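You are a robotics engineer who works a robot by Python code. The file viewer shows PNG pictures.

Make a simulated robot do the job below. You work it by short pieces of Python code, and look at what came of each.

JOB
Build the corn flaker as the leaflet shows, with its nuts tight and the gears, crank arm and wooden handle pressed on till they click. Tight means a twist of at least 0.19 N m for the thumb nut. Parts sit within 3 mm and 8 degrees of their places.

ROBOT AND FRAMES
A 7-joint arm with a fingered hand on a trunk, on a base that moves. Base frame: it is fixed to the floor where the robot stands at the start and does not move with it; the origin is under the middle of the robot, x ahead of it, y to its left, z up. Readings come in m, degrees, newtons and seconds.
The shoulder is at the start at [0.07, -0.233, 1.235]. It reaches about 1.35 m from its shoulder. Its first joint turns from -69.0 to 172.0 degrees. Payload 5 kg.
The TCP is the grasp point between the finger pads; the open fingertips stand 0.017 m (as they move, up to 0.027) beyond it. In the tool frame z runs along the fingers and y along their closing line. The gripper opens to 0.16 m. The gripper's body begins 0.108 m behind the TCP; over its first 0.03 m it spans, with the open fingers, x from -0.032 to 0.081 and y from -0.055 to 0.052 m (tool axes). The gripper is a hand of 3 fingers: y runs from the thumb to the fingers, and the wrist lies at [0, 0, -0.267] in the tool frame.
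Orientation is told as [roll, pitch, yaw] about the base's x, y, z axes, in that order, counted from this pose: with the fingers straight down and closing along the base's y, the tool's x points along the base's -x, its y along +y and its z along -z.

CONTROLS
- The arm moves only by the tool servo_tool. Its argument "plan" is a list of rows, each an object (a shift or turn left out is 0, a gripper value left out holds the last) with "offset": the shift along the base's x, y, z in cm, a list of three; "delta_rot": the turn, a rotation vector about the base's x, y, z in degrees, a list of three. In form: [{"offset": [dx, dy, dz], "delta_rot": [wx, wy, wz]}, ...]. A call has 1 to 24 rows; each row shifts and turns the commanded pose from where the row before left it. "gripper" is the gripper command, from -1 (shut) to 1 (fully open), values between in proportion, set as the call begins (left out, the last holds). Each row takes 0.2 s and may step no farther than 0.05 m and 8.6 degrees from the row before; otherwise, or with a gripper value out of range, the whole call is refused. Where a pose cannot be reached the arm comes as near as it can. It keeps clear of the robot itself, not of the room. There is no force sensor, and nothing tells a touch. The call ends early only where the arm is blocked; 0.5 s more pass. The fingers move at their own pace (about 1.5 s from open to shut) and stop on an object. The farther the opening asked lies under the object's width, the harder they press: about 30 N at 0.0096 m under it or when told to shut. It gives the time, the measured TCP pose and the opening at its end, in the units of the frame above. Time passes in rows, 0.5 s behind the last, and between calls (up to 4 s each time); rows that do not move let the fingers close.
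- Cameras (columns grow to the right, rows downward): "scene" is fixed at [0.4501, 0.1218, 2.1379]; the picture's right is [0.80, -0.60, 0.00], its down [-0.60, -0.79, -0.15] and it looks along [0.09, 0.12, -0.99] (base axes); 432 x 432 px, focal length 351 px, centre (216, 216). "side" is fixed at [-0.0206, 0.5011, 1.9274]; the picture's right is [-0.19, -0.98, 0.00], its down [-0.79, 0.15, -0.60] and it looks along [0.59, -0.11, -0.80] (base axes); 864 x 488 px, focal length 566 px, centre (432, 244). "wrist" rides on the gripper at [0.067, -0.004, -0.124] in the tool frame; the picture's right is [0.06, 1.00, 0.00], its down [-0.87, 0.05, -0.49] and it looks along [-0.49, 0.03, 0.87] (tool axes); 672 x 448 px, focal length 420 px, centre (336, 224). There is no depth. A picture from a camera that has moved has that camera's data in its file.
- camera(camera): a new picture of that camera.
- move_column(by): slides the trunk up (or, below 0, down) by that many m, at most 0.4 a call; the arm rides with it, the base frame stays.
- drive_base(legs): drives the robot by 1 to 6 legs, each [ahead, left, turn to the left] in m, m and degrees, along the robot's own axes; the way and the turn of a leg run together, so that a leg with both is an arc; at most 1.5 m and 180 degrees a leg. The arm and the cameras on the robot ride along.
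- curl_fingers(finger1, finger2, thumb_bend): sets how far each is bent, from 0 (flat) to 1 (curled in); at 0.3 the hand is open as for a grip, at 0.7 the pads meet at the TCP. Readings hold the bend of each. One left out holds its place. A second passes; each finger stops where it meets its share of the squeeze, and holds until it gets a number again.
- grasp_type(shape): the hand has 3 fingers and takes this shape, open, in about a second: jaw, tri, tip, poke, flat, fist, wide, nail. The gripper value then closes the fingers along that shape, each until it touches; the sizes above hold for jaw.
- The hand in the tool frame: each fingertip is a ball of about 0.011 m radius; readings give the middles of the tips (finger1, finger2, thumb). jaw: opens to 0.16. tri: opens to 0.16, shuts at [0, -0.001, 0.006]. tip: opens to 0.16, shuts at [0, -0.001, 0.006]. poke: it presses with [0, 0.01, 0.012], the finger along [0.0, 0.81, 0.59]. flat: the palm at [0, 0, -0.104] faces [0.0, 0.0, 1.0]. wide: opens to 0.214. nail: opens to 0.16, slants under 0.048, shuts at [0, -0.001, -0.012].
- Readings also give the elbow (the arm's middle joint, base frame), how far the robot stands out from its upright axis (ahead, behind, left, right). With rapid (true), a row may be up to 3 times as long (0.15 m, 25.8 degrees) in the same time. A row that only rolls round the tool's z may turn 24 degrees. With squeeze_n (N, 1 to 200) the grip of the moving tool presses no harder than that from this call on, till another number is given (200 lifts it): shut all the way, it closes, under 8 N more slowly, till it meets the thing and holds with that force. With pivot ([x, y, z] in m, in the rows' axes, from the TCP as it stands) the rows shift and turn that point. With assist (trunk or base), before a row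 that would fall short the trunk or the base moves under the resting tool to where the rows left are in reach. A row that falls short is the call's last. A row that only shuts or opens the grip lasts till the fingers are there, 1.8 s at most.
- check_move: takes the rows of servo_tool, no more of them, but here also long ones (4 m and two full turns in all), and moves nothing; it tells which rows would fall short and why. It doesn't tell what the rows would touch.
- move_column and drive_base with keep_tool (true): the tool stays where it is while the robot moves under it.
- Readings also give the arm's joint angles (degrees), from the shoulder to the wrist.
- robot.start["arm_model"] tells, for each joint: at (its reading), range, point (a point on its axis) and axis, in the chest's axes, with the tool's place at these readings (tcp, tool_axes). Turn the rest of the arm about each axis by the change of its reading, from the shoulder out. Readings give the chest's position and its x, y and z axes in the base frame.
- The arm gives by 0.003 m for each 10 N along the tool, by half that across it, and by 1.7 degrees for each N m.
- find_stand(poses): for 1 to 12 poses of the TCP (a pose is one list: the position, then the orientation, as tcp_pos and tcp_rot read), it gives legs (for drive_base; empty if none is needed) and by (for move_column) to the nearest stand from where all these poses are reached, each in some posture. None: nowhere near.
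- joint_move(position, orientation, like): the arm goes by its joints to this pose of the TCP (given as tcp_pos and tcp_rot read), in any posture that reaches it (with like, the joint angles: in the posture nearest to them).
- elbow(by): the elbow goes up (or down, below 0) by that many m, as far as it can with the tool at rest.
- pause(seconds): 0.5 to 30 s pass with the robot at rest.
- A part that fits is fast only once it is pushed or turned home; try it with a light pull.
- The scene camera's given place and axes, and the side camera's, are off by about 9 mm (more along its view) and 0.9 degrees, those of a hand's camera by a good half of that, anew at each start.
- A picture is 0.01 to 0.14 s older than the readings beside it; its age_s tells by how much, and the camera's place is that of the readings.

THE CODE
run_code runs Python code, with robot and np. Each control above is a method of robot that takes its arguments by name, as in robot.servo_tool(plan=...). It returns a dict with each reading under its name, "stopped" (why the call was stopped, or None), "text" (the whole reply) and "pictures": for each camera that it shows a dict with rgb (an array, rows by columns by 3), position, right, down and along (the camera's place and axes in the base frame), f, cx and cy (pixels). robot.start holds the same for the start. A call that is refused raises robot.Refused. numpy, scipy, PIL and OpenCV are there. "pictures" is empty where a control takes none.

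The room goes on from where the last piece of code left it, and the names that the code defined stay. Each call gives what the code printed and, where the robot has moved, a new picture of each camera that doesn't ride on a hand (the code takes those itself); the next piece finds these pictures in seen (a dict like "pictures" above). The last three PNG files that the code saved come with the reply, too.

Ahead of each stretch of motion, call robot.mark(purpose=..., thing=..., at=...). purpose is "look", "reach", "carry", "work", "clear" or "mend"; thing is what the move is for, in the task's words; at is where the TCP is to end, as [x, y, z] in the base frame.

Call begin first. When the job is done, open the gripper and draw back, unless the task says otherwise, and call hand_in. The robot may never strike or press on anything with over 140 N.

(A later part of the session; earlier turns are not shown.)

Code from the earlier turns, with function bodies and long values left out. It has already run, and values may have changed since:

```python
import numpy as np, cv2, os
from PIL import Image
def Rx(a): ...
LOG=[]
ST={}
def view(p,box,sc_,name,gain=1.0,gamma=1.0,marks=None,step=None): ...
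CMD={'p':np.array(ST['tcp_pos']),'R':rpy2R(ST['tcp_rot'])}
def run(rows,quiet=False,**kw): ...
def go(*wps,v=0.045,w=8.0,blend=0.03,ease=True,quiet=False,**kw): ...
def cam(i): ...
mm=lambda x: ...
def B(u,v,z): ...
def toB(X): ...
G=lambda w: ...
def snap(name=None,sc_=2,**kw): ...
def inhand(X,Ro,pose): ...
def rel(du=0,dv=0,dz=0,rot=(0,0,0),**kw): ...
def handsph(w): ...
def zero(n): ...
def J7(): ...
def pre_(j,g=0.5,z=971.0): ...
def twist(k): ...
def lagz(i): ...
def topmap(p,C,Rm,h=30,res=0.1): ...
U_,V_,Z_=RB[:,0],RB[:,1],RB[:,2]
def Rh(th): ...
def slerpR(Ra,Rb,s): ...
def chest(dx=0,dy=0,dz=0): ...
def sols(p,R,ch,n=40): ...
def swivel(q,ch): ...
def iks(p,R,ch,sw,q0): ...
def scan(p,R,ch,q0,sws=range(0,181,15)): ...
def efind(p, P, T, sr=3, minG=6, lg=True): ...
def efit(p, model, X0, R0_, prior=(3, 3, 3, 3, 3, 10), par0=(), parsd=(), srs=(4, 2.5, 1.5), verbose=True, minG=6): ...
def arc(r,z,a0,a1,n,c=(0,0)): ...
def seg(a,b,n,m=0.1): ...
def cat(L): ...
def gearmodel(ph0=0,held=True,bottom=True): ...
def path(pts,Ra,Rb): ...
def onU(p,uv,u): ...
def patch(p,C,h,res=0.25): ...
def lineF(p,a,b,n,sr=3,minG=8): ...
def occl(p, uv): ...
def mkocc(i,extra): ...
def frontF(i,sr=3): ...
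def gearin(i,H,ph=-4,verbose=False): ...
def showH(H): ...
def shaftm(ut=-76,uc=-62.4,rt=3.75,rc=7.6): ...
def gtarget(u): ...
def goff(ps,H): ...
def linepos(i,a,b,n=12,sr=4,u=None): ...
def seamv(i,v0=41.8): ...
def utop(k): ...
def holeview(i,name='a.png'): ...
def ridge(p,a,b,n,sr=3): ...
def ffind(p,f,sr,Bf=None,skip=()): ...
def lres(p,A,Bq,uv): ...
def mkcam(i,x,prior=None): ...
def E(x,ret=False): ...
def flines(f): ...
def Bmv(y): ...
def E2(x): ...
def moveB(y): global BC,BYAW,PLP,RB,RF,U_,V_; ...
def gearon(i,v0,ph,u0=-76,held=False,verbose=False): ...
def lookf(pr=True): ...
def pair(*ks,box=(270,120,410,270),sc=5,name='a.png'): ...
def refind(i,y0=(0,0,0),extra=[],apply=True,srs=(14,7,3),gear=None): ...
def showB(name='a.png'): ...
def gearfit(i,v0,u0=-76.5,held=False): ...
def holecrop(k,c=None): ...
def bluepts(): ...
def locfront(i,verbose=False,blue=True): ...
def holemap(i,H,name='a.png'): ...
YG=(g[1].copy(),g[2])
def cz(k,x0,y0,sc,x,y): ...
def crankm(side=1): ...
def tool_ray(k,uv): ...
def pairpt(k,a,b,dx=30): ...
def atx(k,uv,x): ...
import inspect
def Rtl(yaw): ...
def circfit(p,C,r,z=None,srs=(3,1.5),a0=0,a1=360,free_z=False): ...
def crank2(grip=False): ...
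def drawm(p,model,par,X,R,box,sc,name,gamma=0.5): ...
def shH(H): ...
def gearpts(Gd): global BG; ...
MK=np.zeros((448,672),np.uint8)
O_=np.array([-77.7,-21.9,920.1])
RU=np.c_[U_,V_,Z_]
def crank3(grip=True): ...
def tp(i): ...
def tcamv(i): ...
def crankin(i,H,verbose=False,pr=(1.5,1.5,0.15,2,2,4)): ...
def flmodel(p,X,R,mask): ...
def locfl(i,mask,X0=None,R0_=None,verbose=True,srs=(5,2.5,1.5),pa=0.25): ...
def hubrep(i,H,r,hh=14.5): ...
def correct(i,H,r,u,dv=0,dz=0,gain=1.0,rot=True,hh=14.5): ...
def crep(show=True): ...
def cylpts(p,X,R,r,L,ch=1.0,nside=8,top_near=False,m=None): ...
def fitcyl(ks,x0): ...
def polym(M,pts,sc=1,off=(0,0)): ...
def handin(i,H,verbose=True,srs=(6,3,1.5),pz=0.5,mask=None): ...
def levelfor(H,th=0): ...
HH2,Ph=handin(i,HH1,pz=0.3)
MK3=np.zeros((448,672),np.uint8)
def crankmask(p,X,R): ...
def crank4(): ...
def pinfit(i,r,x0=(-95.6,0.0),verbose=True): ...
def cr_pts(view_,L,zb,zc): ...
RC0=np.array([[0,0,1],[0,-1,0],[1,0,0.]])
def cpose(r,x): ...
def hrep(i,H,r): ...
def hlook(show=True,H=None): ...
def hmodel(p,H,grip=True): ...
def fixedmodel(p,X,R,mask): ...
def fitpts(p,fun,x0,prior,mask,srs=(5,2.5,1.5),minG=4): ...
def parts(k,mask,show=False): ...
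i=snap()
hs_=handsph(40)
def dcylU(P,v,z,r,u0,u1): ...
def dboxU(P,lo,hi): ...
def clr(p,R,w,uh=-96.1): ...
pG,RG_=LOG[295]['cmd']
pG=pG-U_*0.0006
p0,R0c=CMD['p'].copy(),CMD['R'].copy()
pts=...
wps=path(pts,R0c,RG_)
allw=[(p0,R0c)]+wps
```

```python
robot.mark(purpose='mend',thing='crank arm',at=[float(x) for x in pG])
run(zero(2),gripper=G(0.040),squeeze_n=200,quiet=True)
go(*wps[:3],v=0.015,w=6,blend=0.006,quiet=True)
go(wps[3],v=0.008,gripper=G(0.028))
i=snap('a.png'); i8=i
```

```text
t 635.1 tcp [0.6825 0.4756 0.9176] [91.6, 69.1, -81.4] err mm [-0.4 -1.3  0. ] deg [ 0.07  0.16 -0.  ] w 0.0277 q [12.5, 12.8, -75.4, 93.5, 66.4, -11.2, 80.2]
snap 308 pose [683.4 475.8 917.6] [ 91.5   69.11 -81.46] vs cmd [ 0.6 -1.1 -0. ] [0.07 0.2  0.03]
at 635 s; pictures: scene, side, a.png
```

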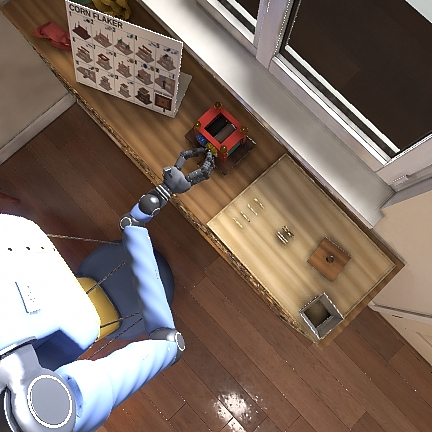

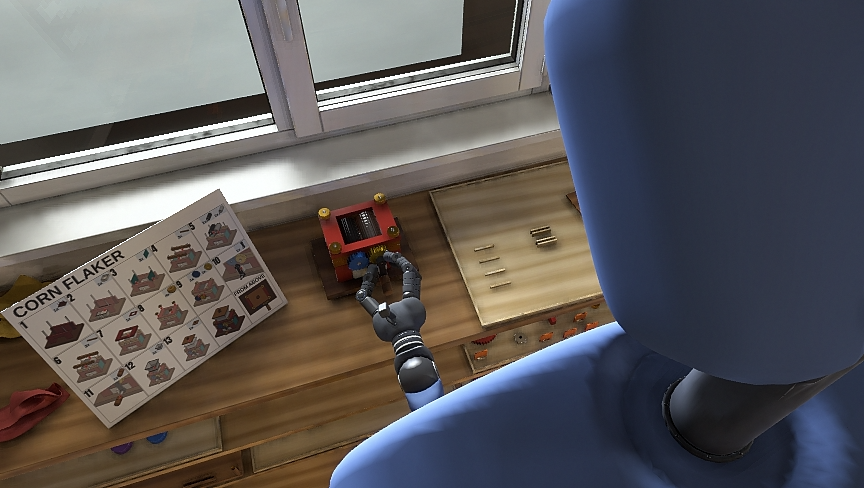

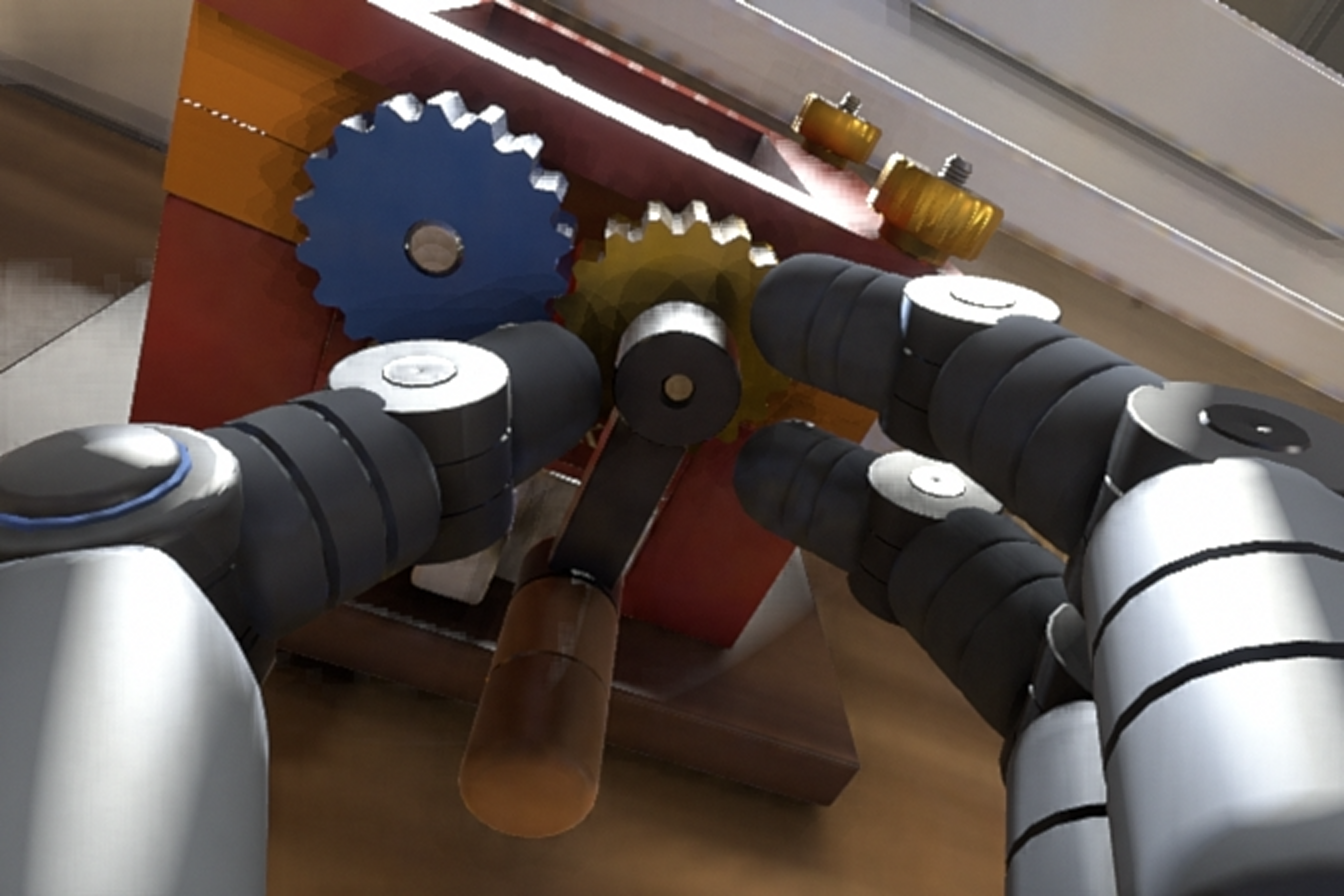

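```python
MK4=np.zeros((448,672),np.uint8)
polym(MK4,[(0,440),(200,415),(320,380),(345,335),(470,328),(540,312),(600,345),(612,300),(680,292),(735,320),(745,290),(800,245),(1000,265),(1170,375),(1344,380),(1344,896),(995,896),(995,735),(840,590),(725,490),(690,470),(630,590),(605,840),(450,840),(490,620),(410,590),(275,690),(275,896),(0,896)],2)
def parts2(k,mask,uh=-96):
    p=cam(k)
    P,T=fixedmodel(p,B(*O_),RU,mask)
    rr=efit(p,lambda:(P,T),B(*O_),RU,prior=(3,3,3,.25,.25,.25),srs=(6,3,1.5),verbose=False)
    Py,Ty=gearpts(YG)[:2]; Py=(Py-B(*O_))@RU*1000; Ty=Ty@RU
    def fy(x):
        R=rr[1]@Rx(x[2]); return rr[0]+(rr[1]@np.array([x[0],x[1],0]))/1000+(Py/1000)@R.T,Ty@R.T
    xy,Wy,m1,n1=fitpts(p,fy,[1,0,0],[3,1,3],mask)
    print(k,'hand',np.round((rr[1].T@(tp(k)[0]-rr[0]))*1000+O_,1),'cmd',toB(LOG[k]['cmd'][0]),'| yellow du,dv,rot',np.round(xy,2),'(%.2f,%d)'%(m1,n1))
    return rr,xy,np.vstack([rr[2],Wy])
for k in (289,291,292,293,294,295): parts2(k,MK)
rr,xy,W_=parts2(308,MK4)
Ph,Th=cat([arc(10.7,0,-135,135,24),arc(3.15,0,100,260,8)])
def fh(x):
    R=rr[1]@RC0; return rr[0]+(rr[1]@(np.array([x[0],x[1],-0.2])-[O_[0],0,0]))/1000+(Ph/1000)@R.T,Th@R.T
xh_,Wh,m2,n2=fitpts(cam(308),fh,[-95,0],[3,1],None); print('hub',xh_,m2,n2)
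Xh=rr[0]+(rr[1]@(np.array([xh_[0],xh_[1],-0.2])-[O_[0],0,0]))/1000
print('hub in tool',mm(inhand(Xh,np.eye(3),tp(308))[0]), ST['fingertips'])
view(cam(308),(130,30,430,260),5,'a.png',gamma=0.55,marks=np.vstack([W_,Wh]));
```

```text
289 hand [-120.3  -18.6  920.6] cmd [-119.5  -18.3  917.4] | yellow du,dv,rot [0.31 0.18 0.13] (0.23,41)
291 hand [-101.6  -18.6  920.5] cmd [-100.   -18.4  917.6] | yellow du,dv,rot [0.5  0.03 0.26] (0.17,27)
292 hand [-97.8 -18.4 920.7] cmd [-93.5 -18.4 917.6] | yellow du,dv,rot [1.32 0.69 1.56] (0.31,23)
293 hand [-97.4 -18.2 920.5] cmd [-92.  -18.4 917.6] | yellow du,dv,rot [1.77 0.31 0.99] (0.21,24)
294 hand [-99.  -18.7 920.8] cmd [-99.2 -18.4 917.6] | yellow du,dv,rot [ 2.22 -0.18  0.46] (0.23,24)
295 hand [-101.   -18.6  920.9] cmd [-100.5  -18.4  917.6] | yellow du,dv,rot [ 0.26 -0.08  0.41] (0.15,26)
308 hand [-100.4  -20.4  919.2] cmd [-101.1  -18.4  917.6] | yellow du,dv,rot [ 2.59 -0.57  0.33] (0.24,38)
hub [-93.815   -0.7873] 0.5986545585616335 27
hub in tool [-0.1  2.3  6.6] [[0.0152, 0.0232, 0.0057], [-0.0148, 0.0237, 0.0058], [-0.0003, -0.0216, 0.0044]]
at 635 s; pictures: a.png
```

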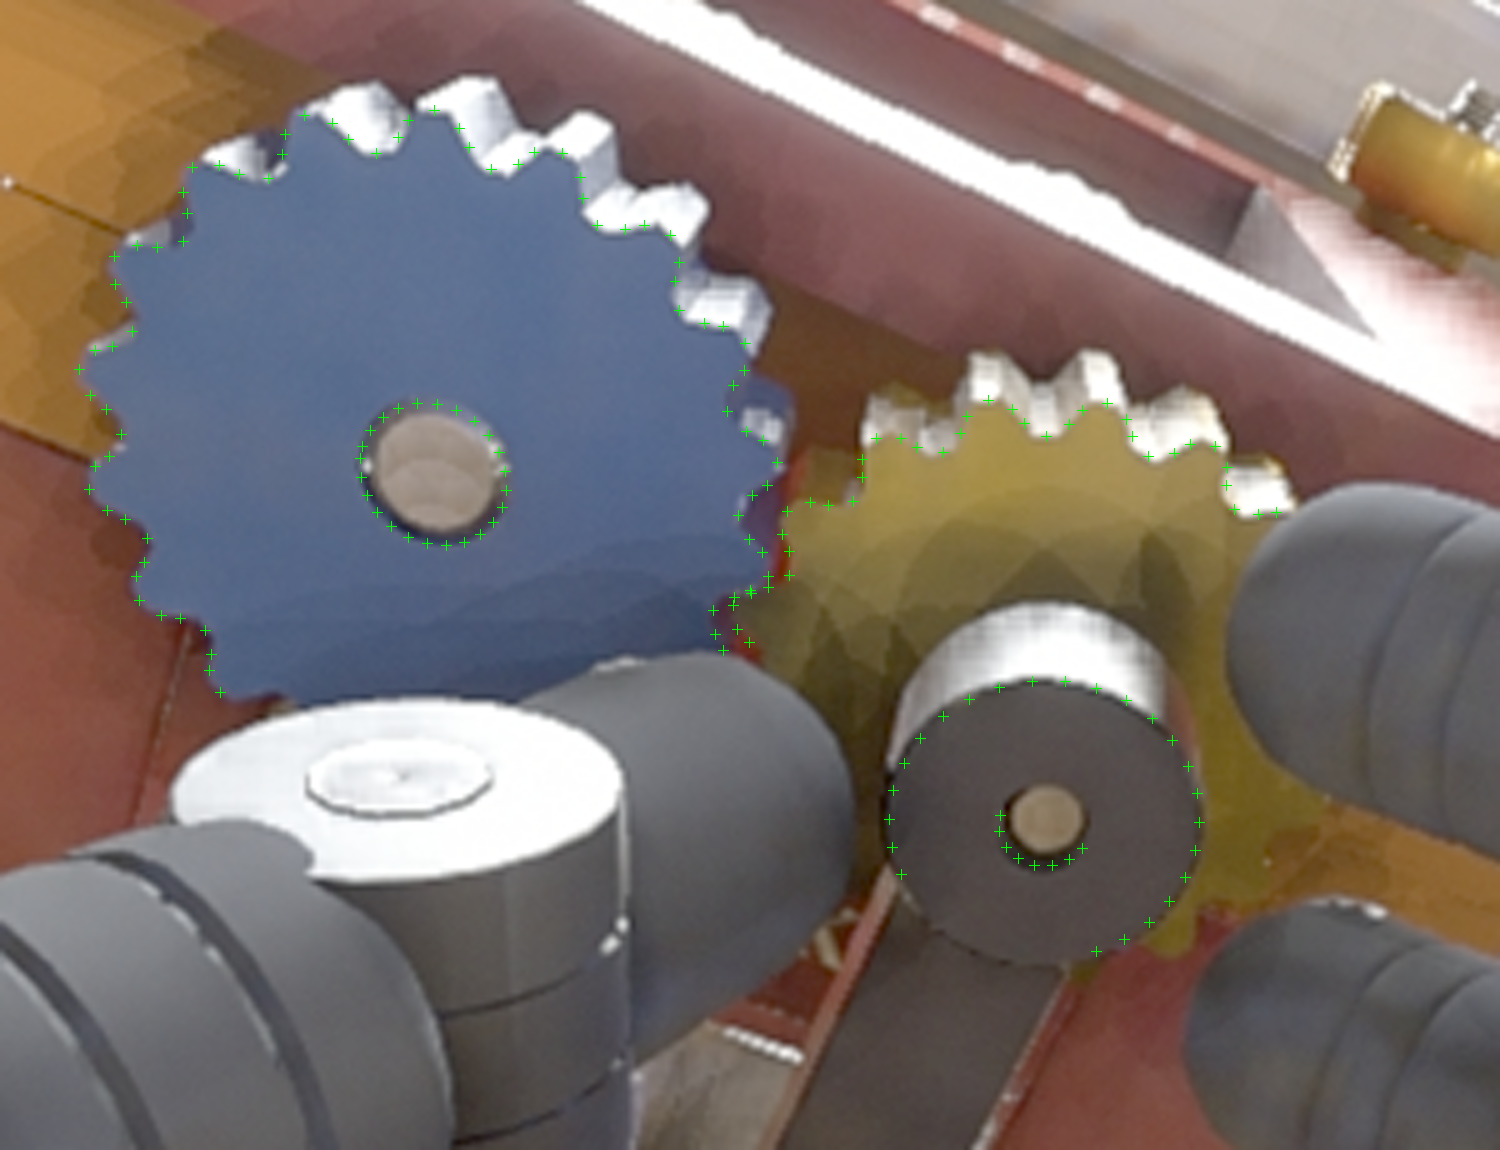

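```python
rel(du=0.9,dv=1.0,dz=1.2,v=0.004,quiet=True)
run(zero(4),gripper=G(0.007),squeeze_n=24,quiet=True)
i=snap(); parts2(i,MK); print(ST['fingertips'],ST['grip_width']); i9=i
rel(du=-5,v=0.004)
i=snap(); parts2(i,MK); print(ST['fingertips'],ST['grip_width'])
Image.fromarray(np.hstack([view(cam(k),(220,95,400,430),3,None,gamma=0.55) for k in (295,i9,i)])).save('a.png')
```

```text
snap 309 pose [684.9 478.8 918.8] [ 91.51  69.11 -81.37] vs cmd [1.3 0.8 0. ] [0.08 0.19 0.11]
309 hand [-99.7 -18.7 920.2] cmd [-100.2  -17.4  918.8] | yellow du,dv,rot [ 2.29 -0.61  0.53] (0.25,26)
[[0.0154, 0.0146, 0.0053], [-0.0153, 0.0149, 0.0046], [0.0003, -0.0152, 0.0039]] 0.013
t 638.3 tcp [0.6803 0.4763 0.9168] [91.4, 69.0, -81.6] err mm [ 1.6 -1.  -2. ] deg [-0.04  0.22 -0.02] w 0.0125 q [12.1, 12.8, -75.4, 93.8, 66.5, -11.1, 79.8]
snap 310 pose [680.3 476.9 918. ] [ 91.38  69.09 -81.6 ] vs cmd [ 1.6 -0.4 -0.8] [ 0.05  0.24 -0.  ]
310 hand [-104.8  -19.1  920.1] cmd [-105.2  -17.4  918.8] | yellow du,dv,rot [ 1.79 -0.59  0.76] (0.24,30)
[[0.0154, 0.0146, 0.0053], [-0.0153, 0.0149, 0.0046], [0.0003, -0.0152, 0.0039]] 0.0125
at 639 s; pictures: scene, side, a.png
```

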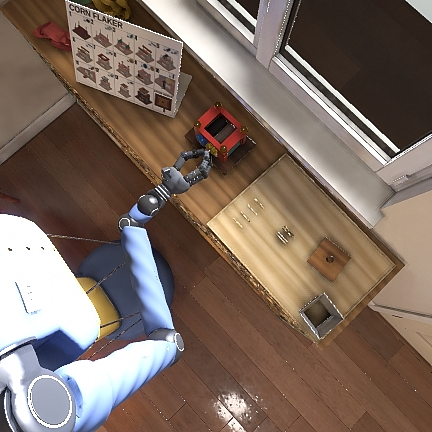

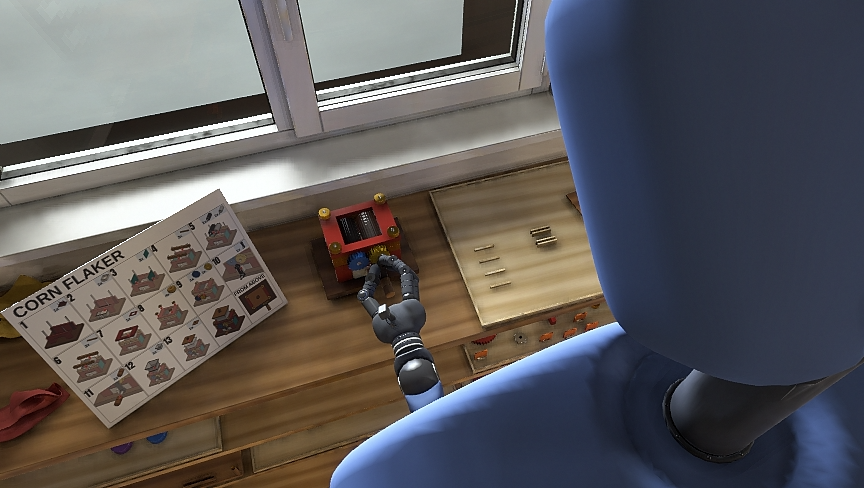

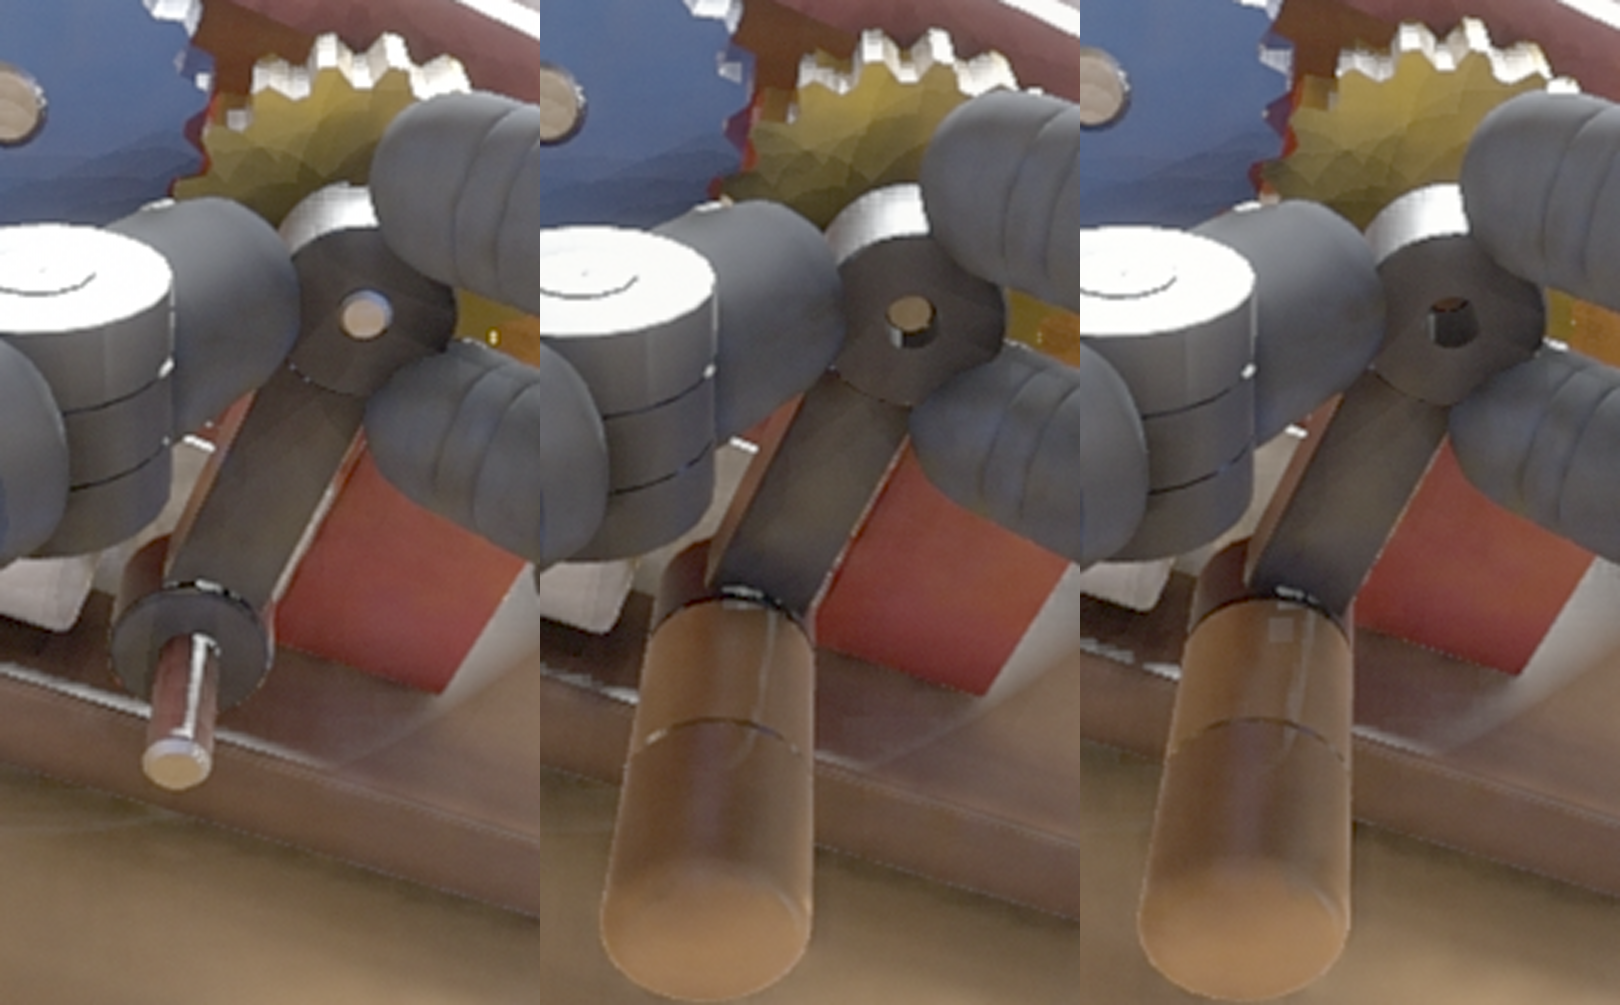

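```python
robot.mark(purpose='mend',thing='crank arm',at=[float(x) for x in CMD['p']+U_*0.008])
go((CMD['p']+RU@np.array([6.5,0,0.2])/1000,CMD['R']),v=0.004,quiet=True) if False else None
rel(du=11.8,dz=0.2,v=0.0025)
i=snap(); parts2(i,MK); print(ST['fingertips'],ST['grip_width']); i11=i
Image.fromarray(np.hstack([view(cam(k),(220,95,400,430),3,None,gamma=0.55) for k in (293,i9,i)])).save('a.png')
Image.fromarray(np.hstack([view(cam(k),(310,165,380,235),8,None,gamma=0.55) for k in (291,293,i)])).save('b.png')
```

```text
t 640.3 tcp [0.6881 0.4787 0.9177] [91.7, 69.0, -81.3] err mm [-2.2 -0.4 -1.3] deg [-0.02  0.11  0.  ] w 0.0124 q [12.6, 12.4, -74.9, 93.0, 65.8, -11.2, 80.3]
snap 311 pose [688.8 479.1 918.7] [ 91.68  69.06 -81.27] vs cmd [-1.5 -0.  -0.3] [0.04 0.13 0.05]
311 hand [-96.2 -18.5 920.4] cmd [-93.4 -17.4 919. ] | yellow du,dv,rot [ 2.27 -0.55  0.95] (0.22,24)
[[0.0153, 0.0137, 0.0061], [-0.0153, 0.0149, 0.0046], [0.0004, -0.0153, 0.0035]] 0.0124
at 640 s; pictures: scene, side, a.png, b.png
```

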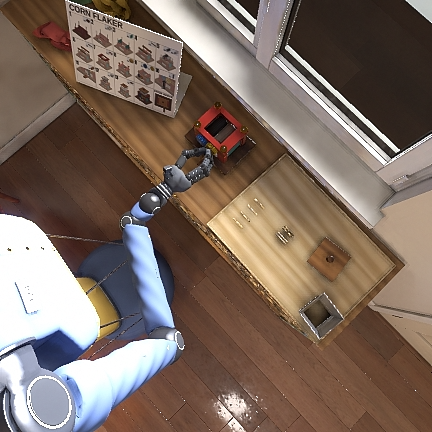

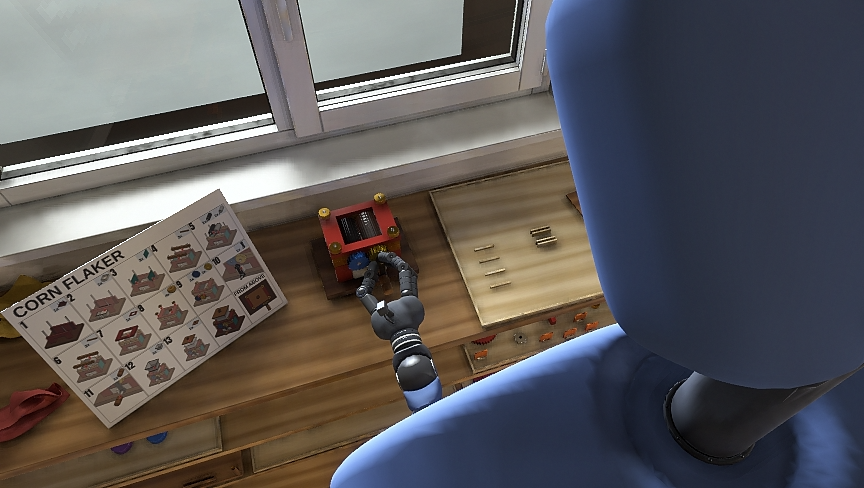

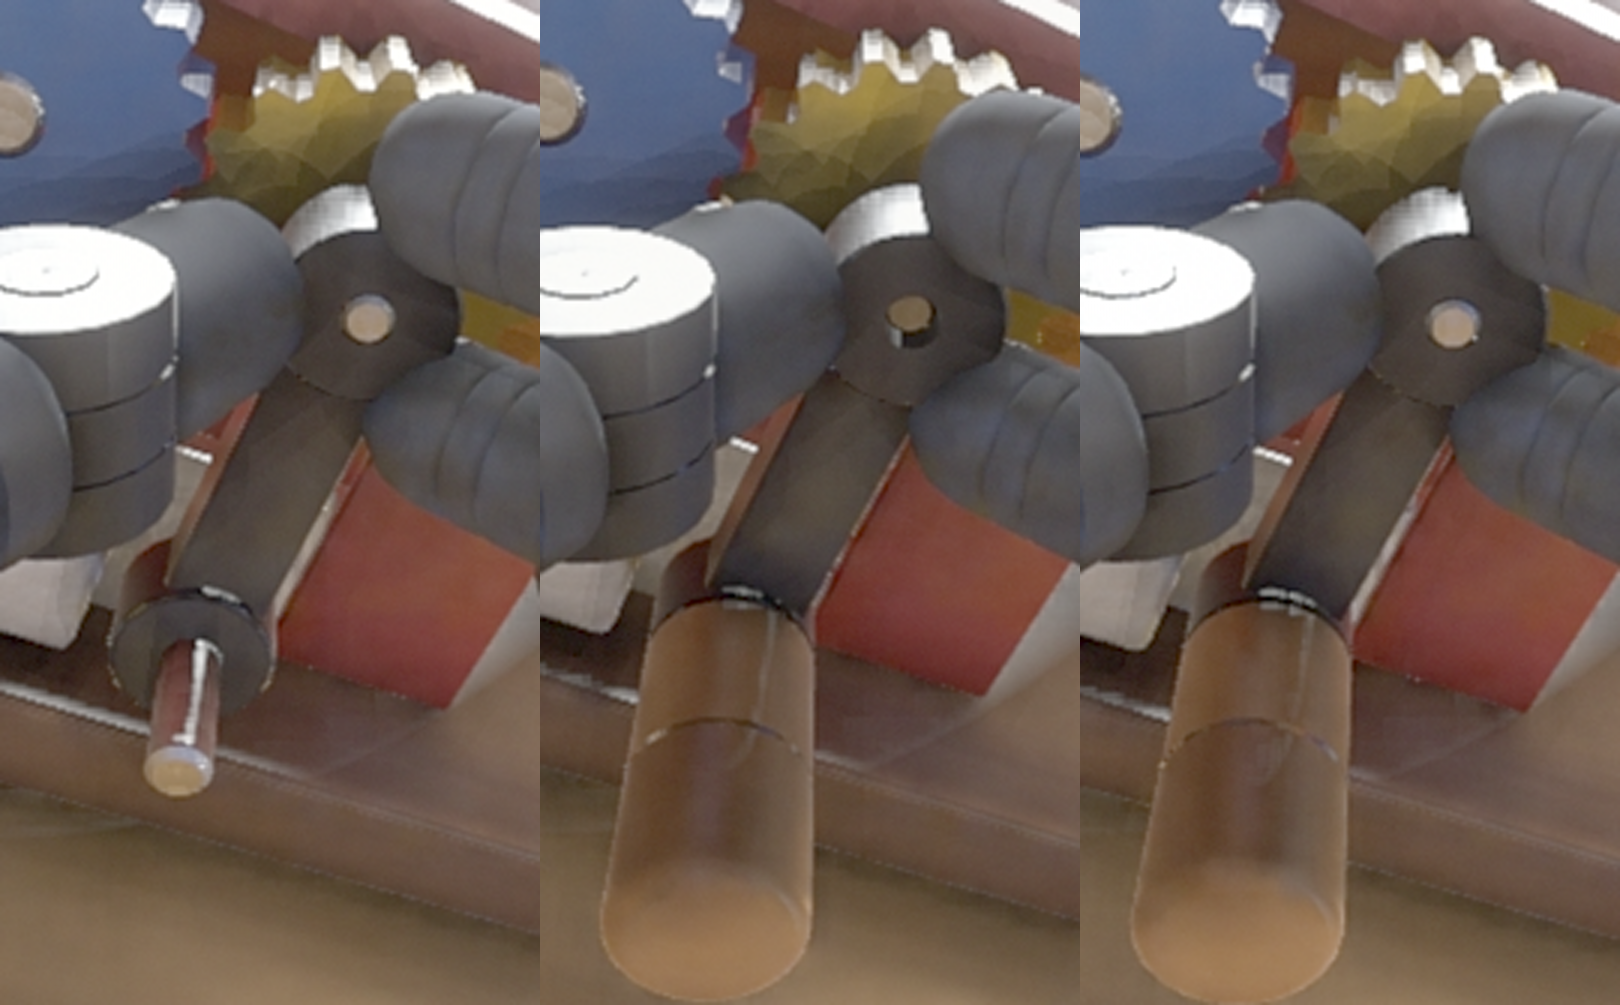

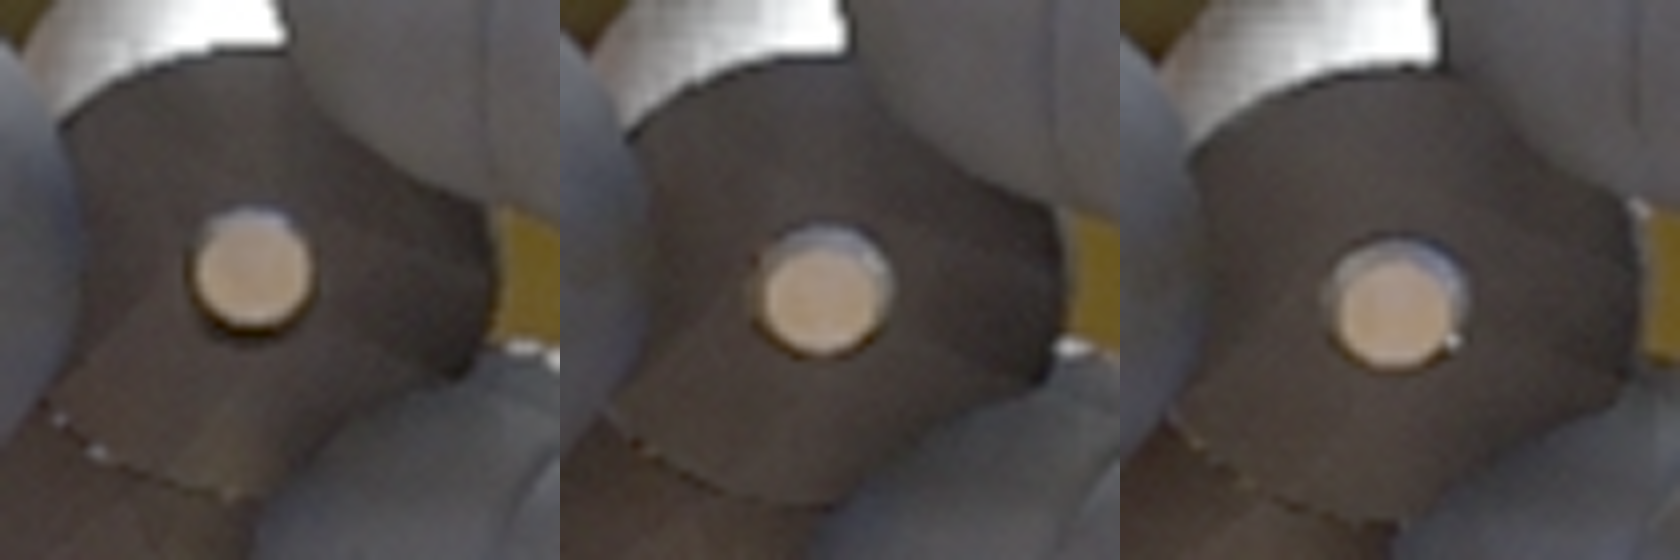

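```python
robot.mark(purpose='work',thing='crank arm',at=[float(x) for x in CMD['p']-U_*0.006])
rel(du=1.3,v=0.002,quiet=True)
i=snap(); parts2(i,MK); i12=i
rel(du=-7.3,v=0.003)
i=snap(); parts2(i,MK); i13=i
Image.fromarray(np.hstack([view(cam(k),(270,95,400,245),5,None,gamma=0.6) for k in (i9,i12,i)])).save('a.png')
```

```text
snap 312 pose [689.7 479.1 918.5] [ 91.59  69.09 -81.29] vs cmd [-1.9 -0.2 -0.5] [0.06 0.16 0.12]
312 hand [-95.5 -18.4 920.3] cmd [-92.1 -17.4 919. ] | yellow du,dv,rot [ 2.18 -0.42  1.02] (0.24,24)
t 642.0 tcp [0.6861 0.4773 0.9172] [91.5, 69.1, -81.4] err mm [ 1.7 -0.9 -1.8] deg [0.07 0.2  0.09] w 0.012 q [12.7, 12.6, -75.4, 93.4, 66.3, -11.4, 80.2]
snap 313 pose [686.8 478.2 918.6] [ 91.45  69.07 -81.43] vs cmd [ 2.4  0.  -0.4] [0.03 0.21 0.1 ]
313 hand [-97.6 -19.  920.4] cmd [-99.4 -17.4 919. ] | yellow du,dv,rot [ 1.3  -0.54  1.12] (0.36,25)
at 642 s; pictures: scene, side, a.png
```

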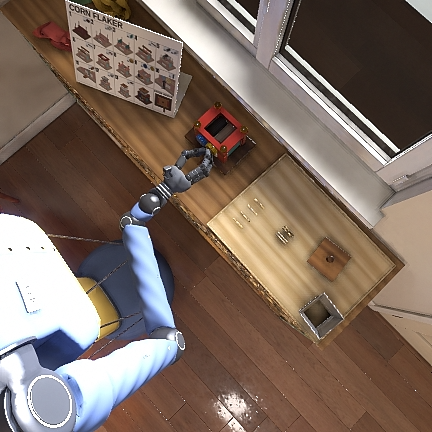

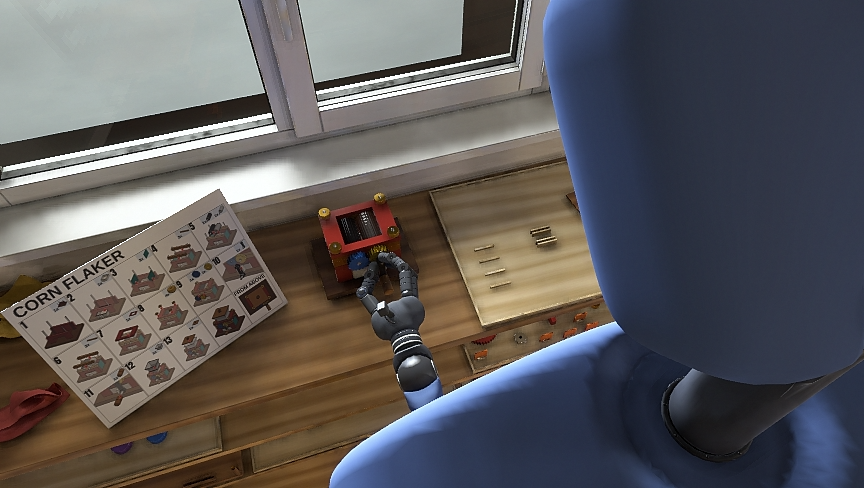

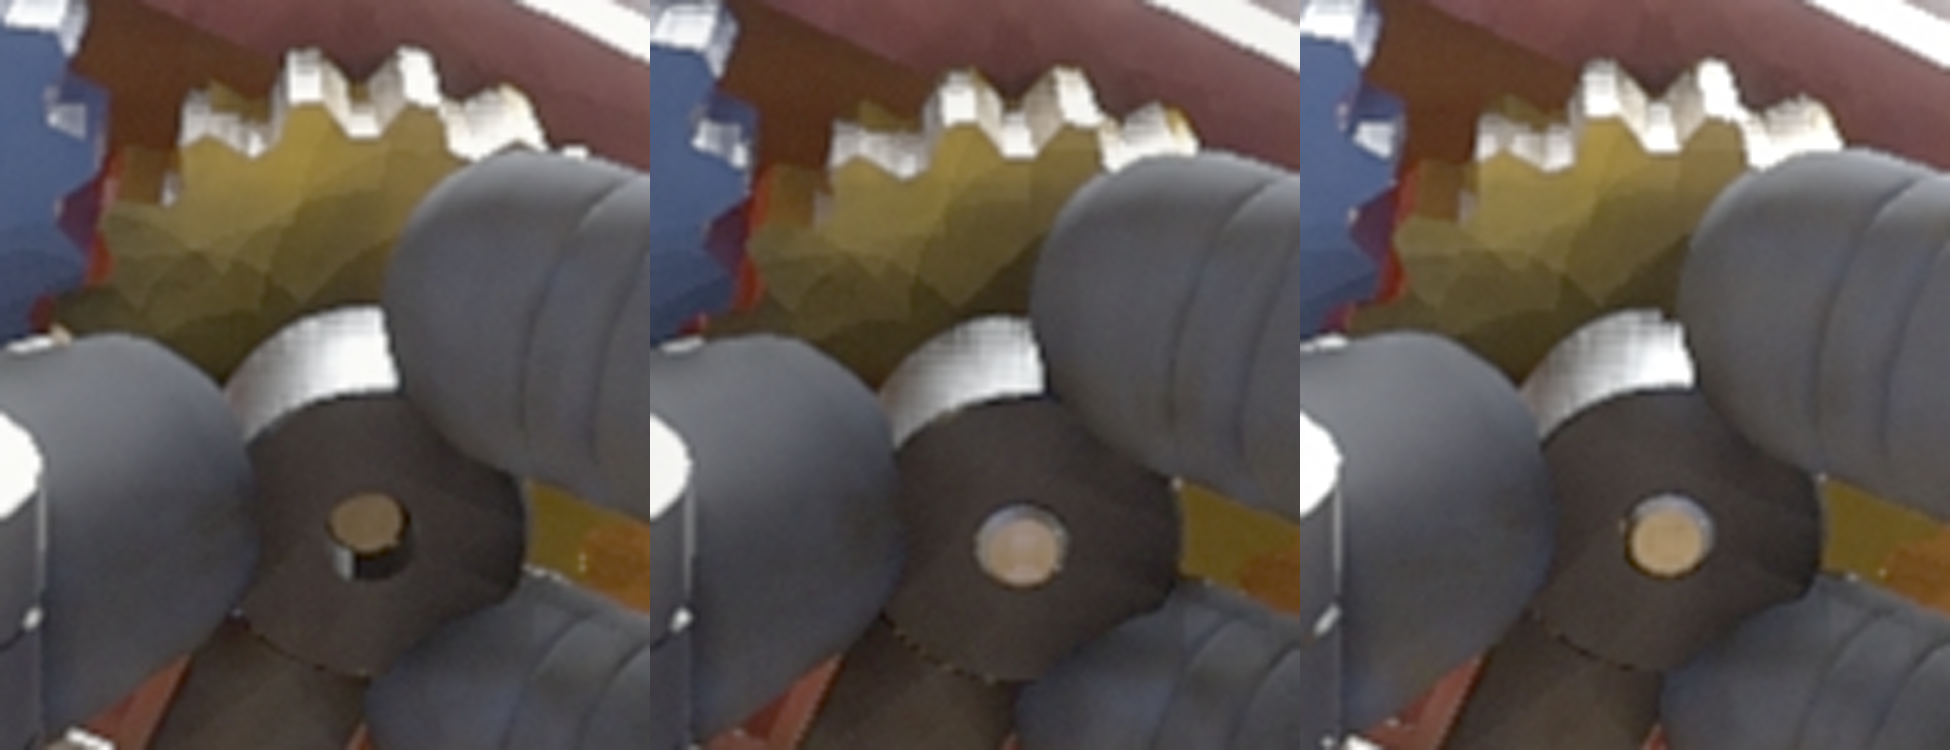

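```python
rel(du=-1.0,v=0.002)
i=snap(); parts2(i,MK); i14=i
Image.fromarray(np.hstack([view(cam(k),(270,95,400,245),5,None,gamma=0.6) for k in (i12,i13,i)])).save('a.png')
```

```text
t 642.5 tcp [0.6835 0.4777 0.9182] [91.4, 69.1, -81.4] err mm [ 0.1 -0.3 -0.8] deg [0.06 0.23 0.18] w 0.0116 q [12.5, 12.7, -75.4, 93.5, 66.4, -11.3, 80.1]
snap 314 pose [684.4 478.2 918.8] [ 91.52  69.08 -81.34] vs cmd [ 1.   0.2 -0.2] [0.04 0.18 0.13]
314 hand [-99.2 -18.9 920.5] cmd [-100.4  -17.4  919. ] | yellow du,dv,rot [-0.16 -0.62  0.64] (0.25,23)
at 642 s; pictures: scene, side, a.png
```

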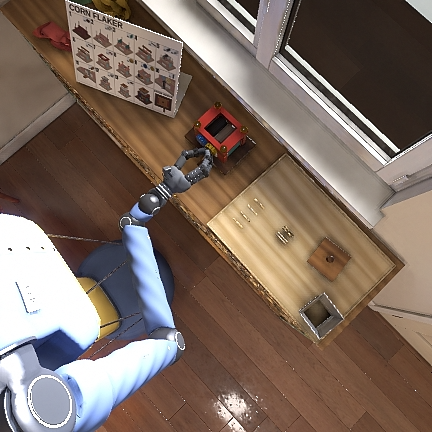

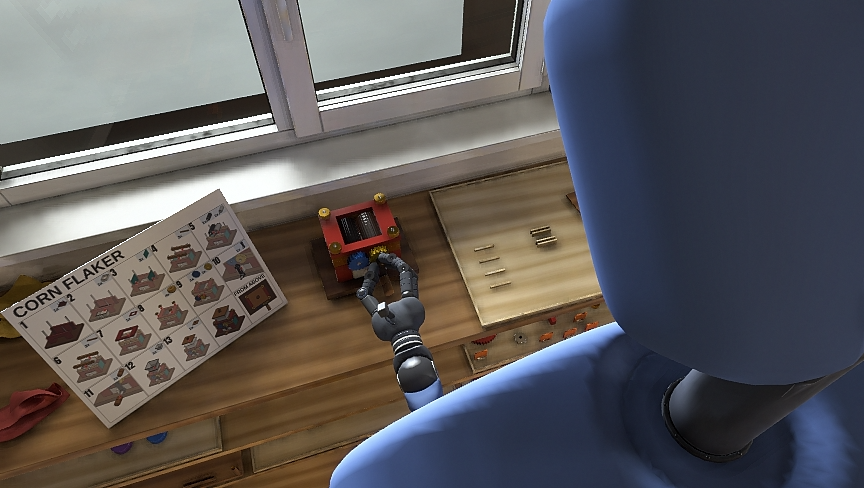

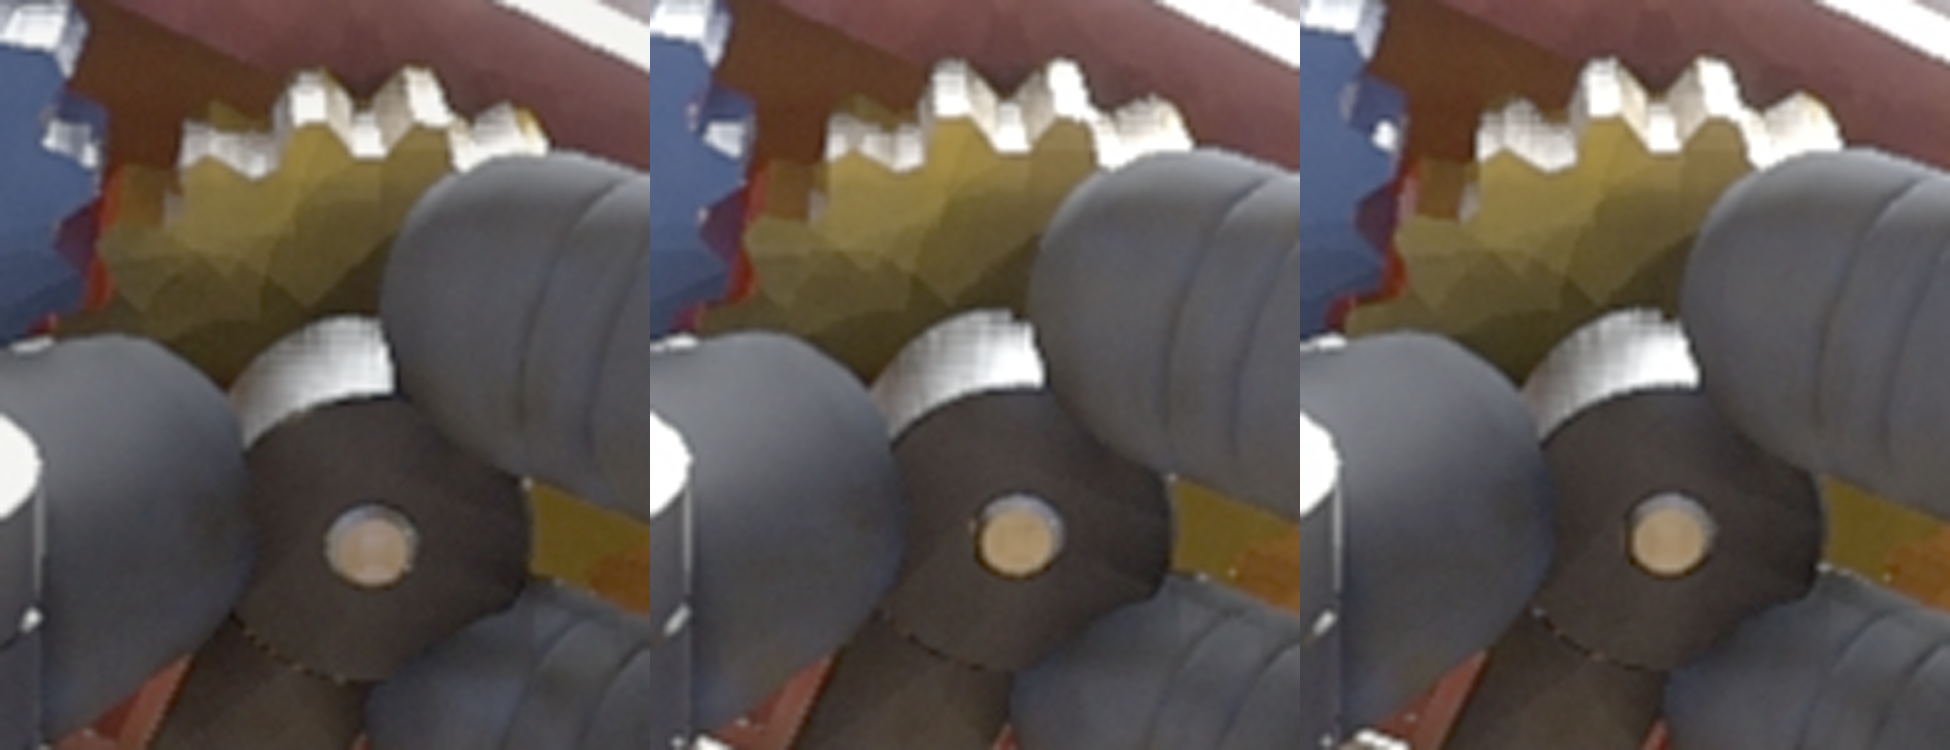

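```python
rel(du=4.2,v=0.003,quiet=True)
i=snap(); parts2(i,MK)
pH_,RH_=LOG[306]['cmd']; pH_=pH_+RU@np.array([-2.5,0,0])/1000
p0,R0c=CMD['p'].copy(),CMD['R'].copy()
pts=[(p0+RU@np.array([-17,0,-1])/1000,0.0),(p0+RU@np.array([-24,0,-22])/1000,0.4),(pH_+RU@np.array([-2,-1.5,13])/1000,0.9),(pH_,1.0)]
wps=path(pts,R0c,RH_)
allw=[(p0,R0c)]+wps
print(min(min(clr(pa+(pb-pa)*s,slerpR(Ra,Rb,s),40,uh=-93.3).values()) for (pa,Ra),(pb,Rb) in zip(allw[1:-1],allw[2:]) for s in np.linspace(0,1,6)))
robot.mark(purpose='reach',thing='wooden handle',at=[float(x) for x in pH_])
run(zero(2),gripper=G(0.040),squeeze_n=200,quiet=True)
go(*wps,v=0.015,w=6,blend=0.006)
i=snap('a.png'); i15=i
```

```text
snap 315 pose [687.8 478.1 919.8] [ 91.51  69.07 -81.44] vs cmd [ 0.3 -0.6  0.9] [0.04 0.19 0.04]
315 hand [-97.3 -19.1 920.9] cmd [-96.2 -17.4 919. ] | yellow du,dv,rot [ 2.15 -0.62  0.96] (0.23,24)
3.6
t 646.9 tcp [0.6637 0.4767 0.8652] [-24.1, 89.7, 156.7] err mm [-0.3 -2.3  0.3] deg [-0.05 -0.13  0.24] w 0.0409 q [7.5, 7.1, -71.6, 85.5, 69.5, -5.9, 101.6]
snap 316 pose [663.9 477.1 865.5] [-23.86  89.71 156.9 ] vs cmd [-0.1 -1.9  0.5] [-0.06 -0.14  0.2 ]
at 647 s; pictures: scene, side, a.png
```

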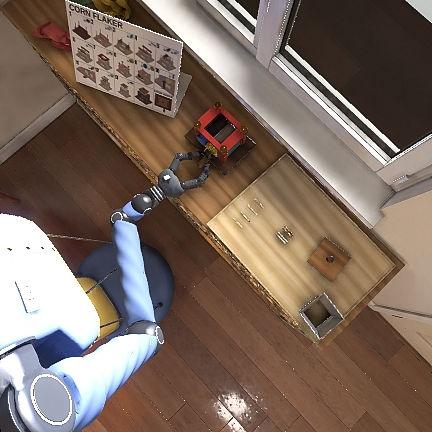

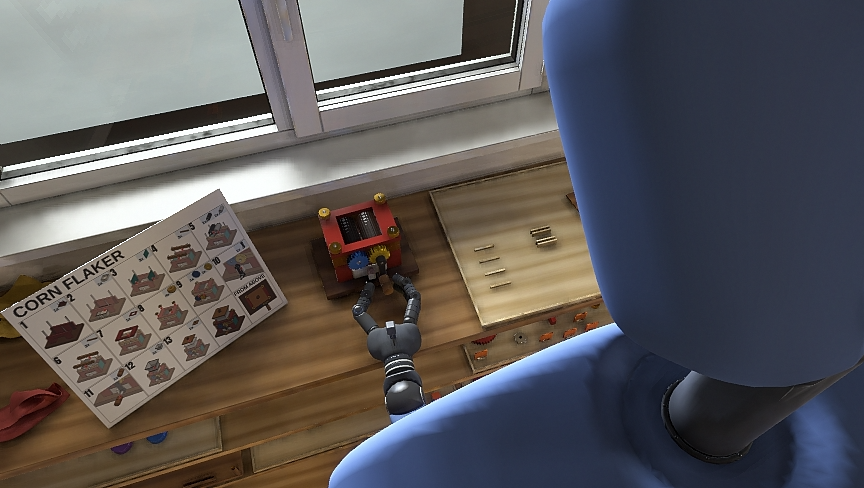

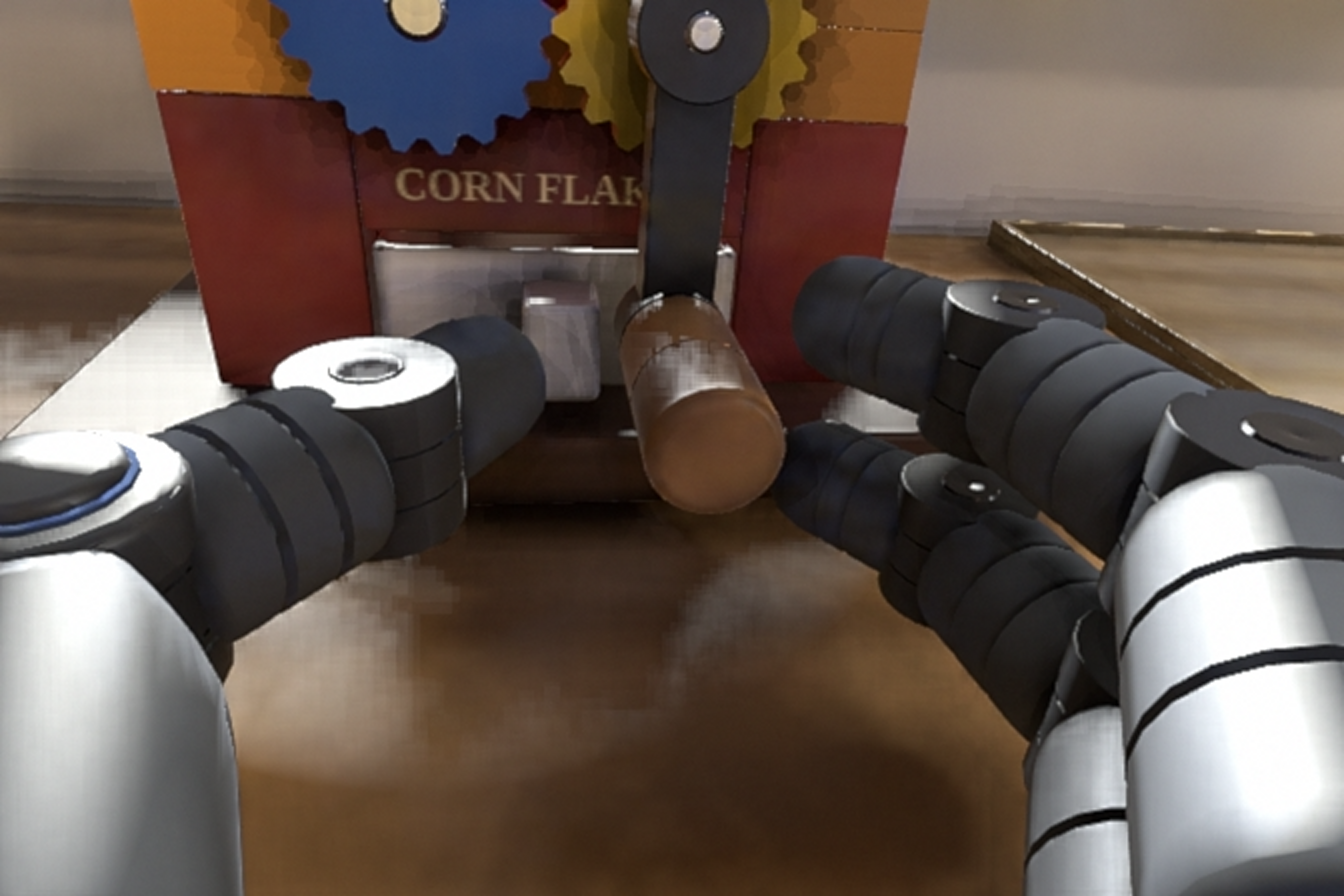

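```python
MK5=np.zeros((448,672),np.uint8)
polym(MK5,[(0,420),(160,420),(265,380),(290,335),(410,325),(480,305),(550,350),(610,290),(725,285),(790,300),(810,255),(960,268),(1120,310),(1200,380),(1344,380),(1344,896),(0,896)],2)
rr,W_=parts(316,MK5)
for k in (304,306,307): 
    r_=parts(k,MK3)[0]; print('   hand',np.round((r_[1].T@(tp(k)[0]-r_[0]))*1000+O_,1))
print('   hand',np.round((rr[1].T@(tp(316)[0]-rr[0]))*1000+O_,1))
HZ=-14.5
Hq,Pq=handin(316,(HH2[0]+[0,0,0.004],HH2[1]),pz=3,srs=(6,3,1.5,1.5),mask=np.zeros((448,672),np.uint8)); hrep(316,Hq,rr)
view(cam(316),(290,130,410,270),7,'a.png',gamma=0.55,marks=Pq);
```

```text
316 hand u -120.8 cmd u -119.5 | yellow du,dv,dz,rot [ 2.34 -0.12 -1.3   0.03] (0.10,42) | hub [-97.2    0.39  -0.65] (0.26,21)
304 hand u -114.6 cmd u -110.8 | yellow du,dv,dz,rot [ 2.42  0.09 -0.08  0.3 ] (0.16,41) | hub [-97.01   0.7    0.54] (0.31,21)
   hand [-114.6  -14.8  865.4]
306 hand u -116.3 cmd u -117.0 | yellow du,dv,dz,rot [ 2.3  -0.46 -0.02  0.39] (0.15,42) | hub [-97.56   0.23   0.63] (0.26,21)
   hand [-116.3  -15.   865.7]
307 hand u -119.0 cmd u -119.0 | yellow du,dv,dz,rot [ 2.53 -0.5  -0.06  0.32] (0.15,43) | hub [-100.69    0.3     0.61] (0.27,21)
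   hand [-119.   -16.   865.7]
   hand [-120.8  -14.9  864.7]
handle top [  1.    7.8 -17.6] mouth [ 0.4  2.2 22.6] tilt x,y [-0.78 -7.81] n 65 med 0.26
mouth from boss face -2.0 (tip at -20.8) dv 1.43 dz 0.04 | axis yaw -0.36 up -1.05
at 647 s; pictures: a.png
```

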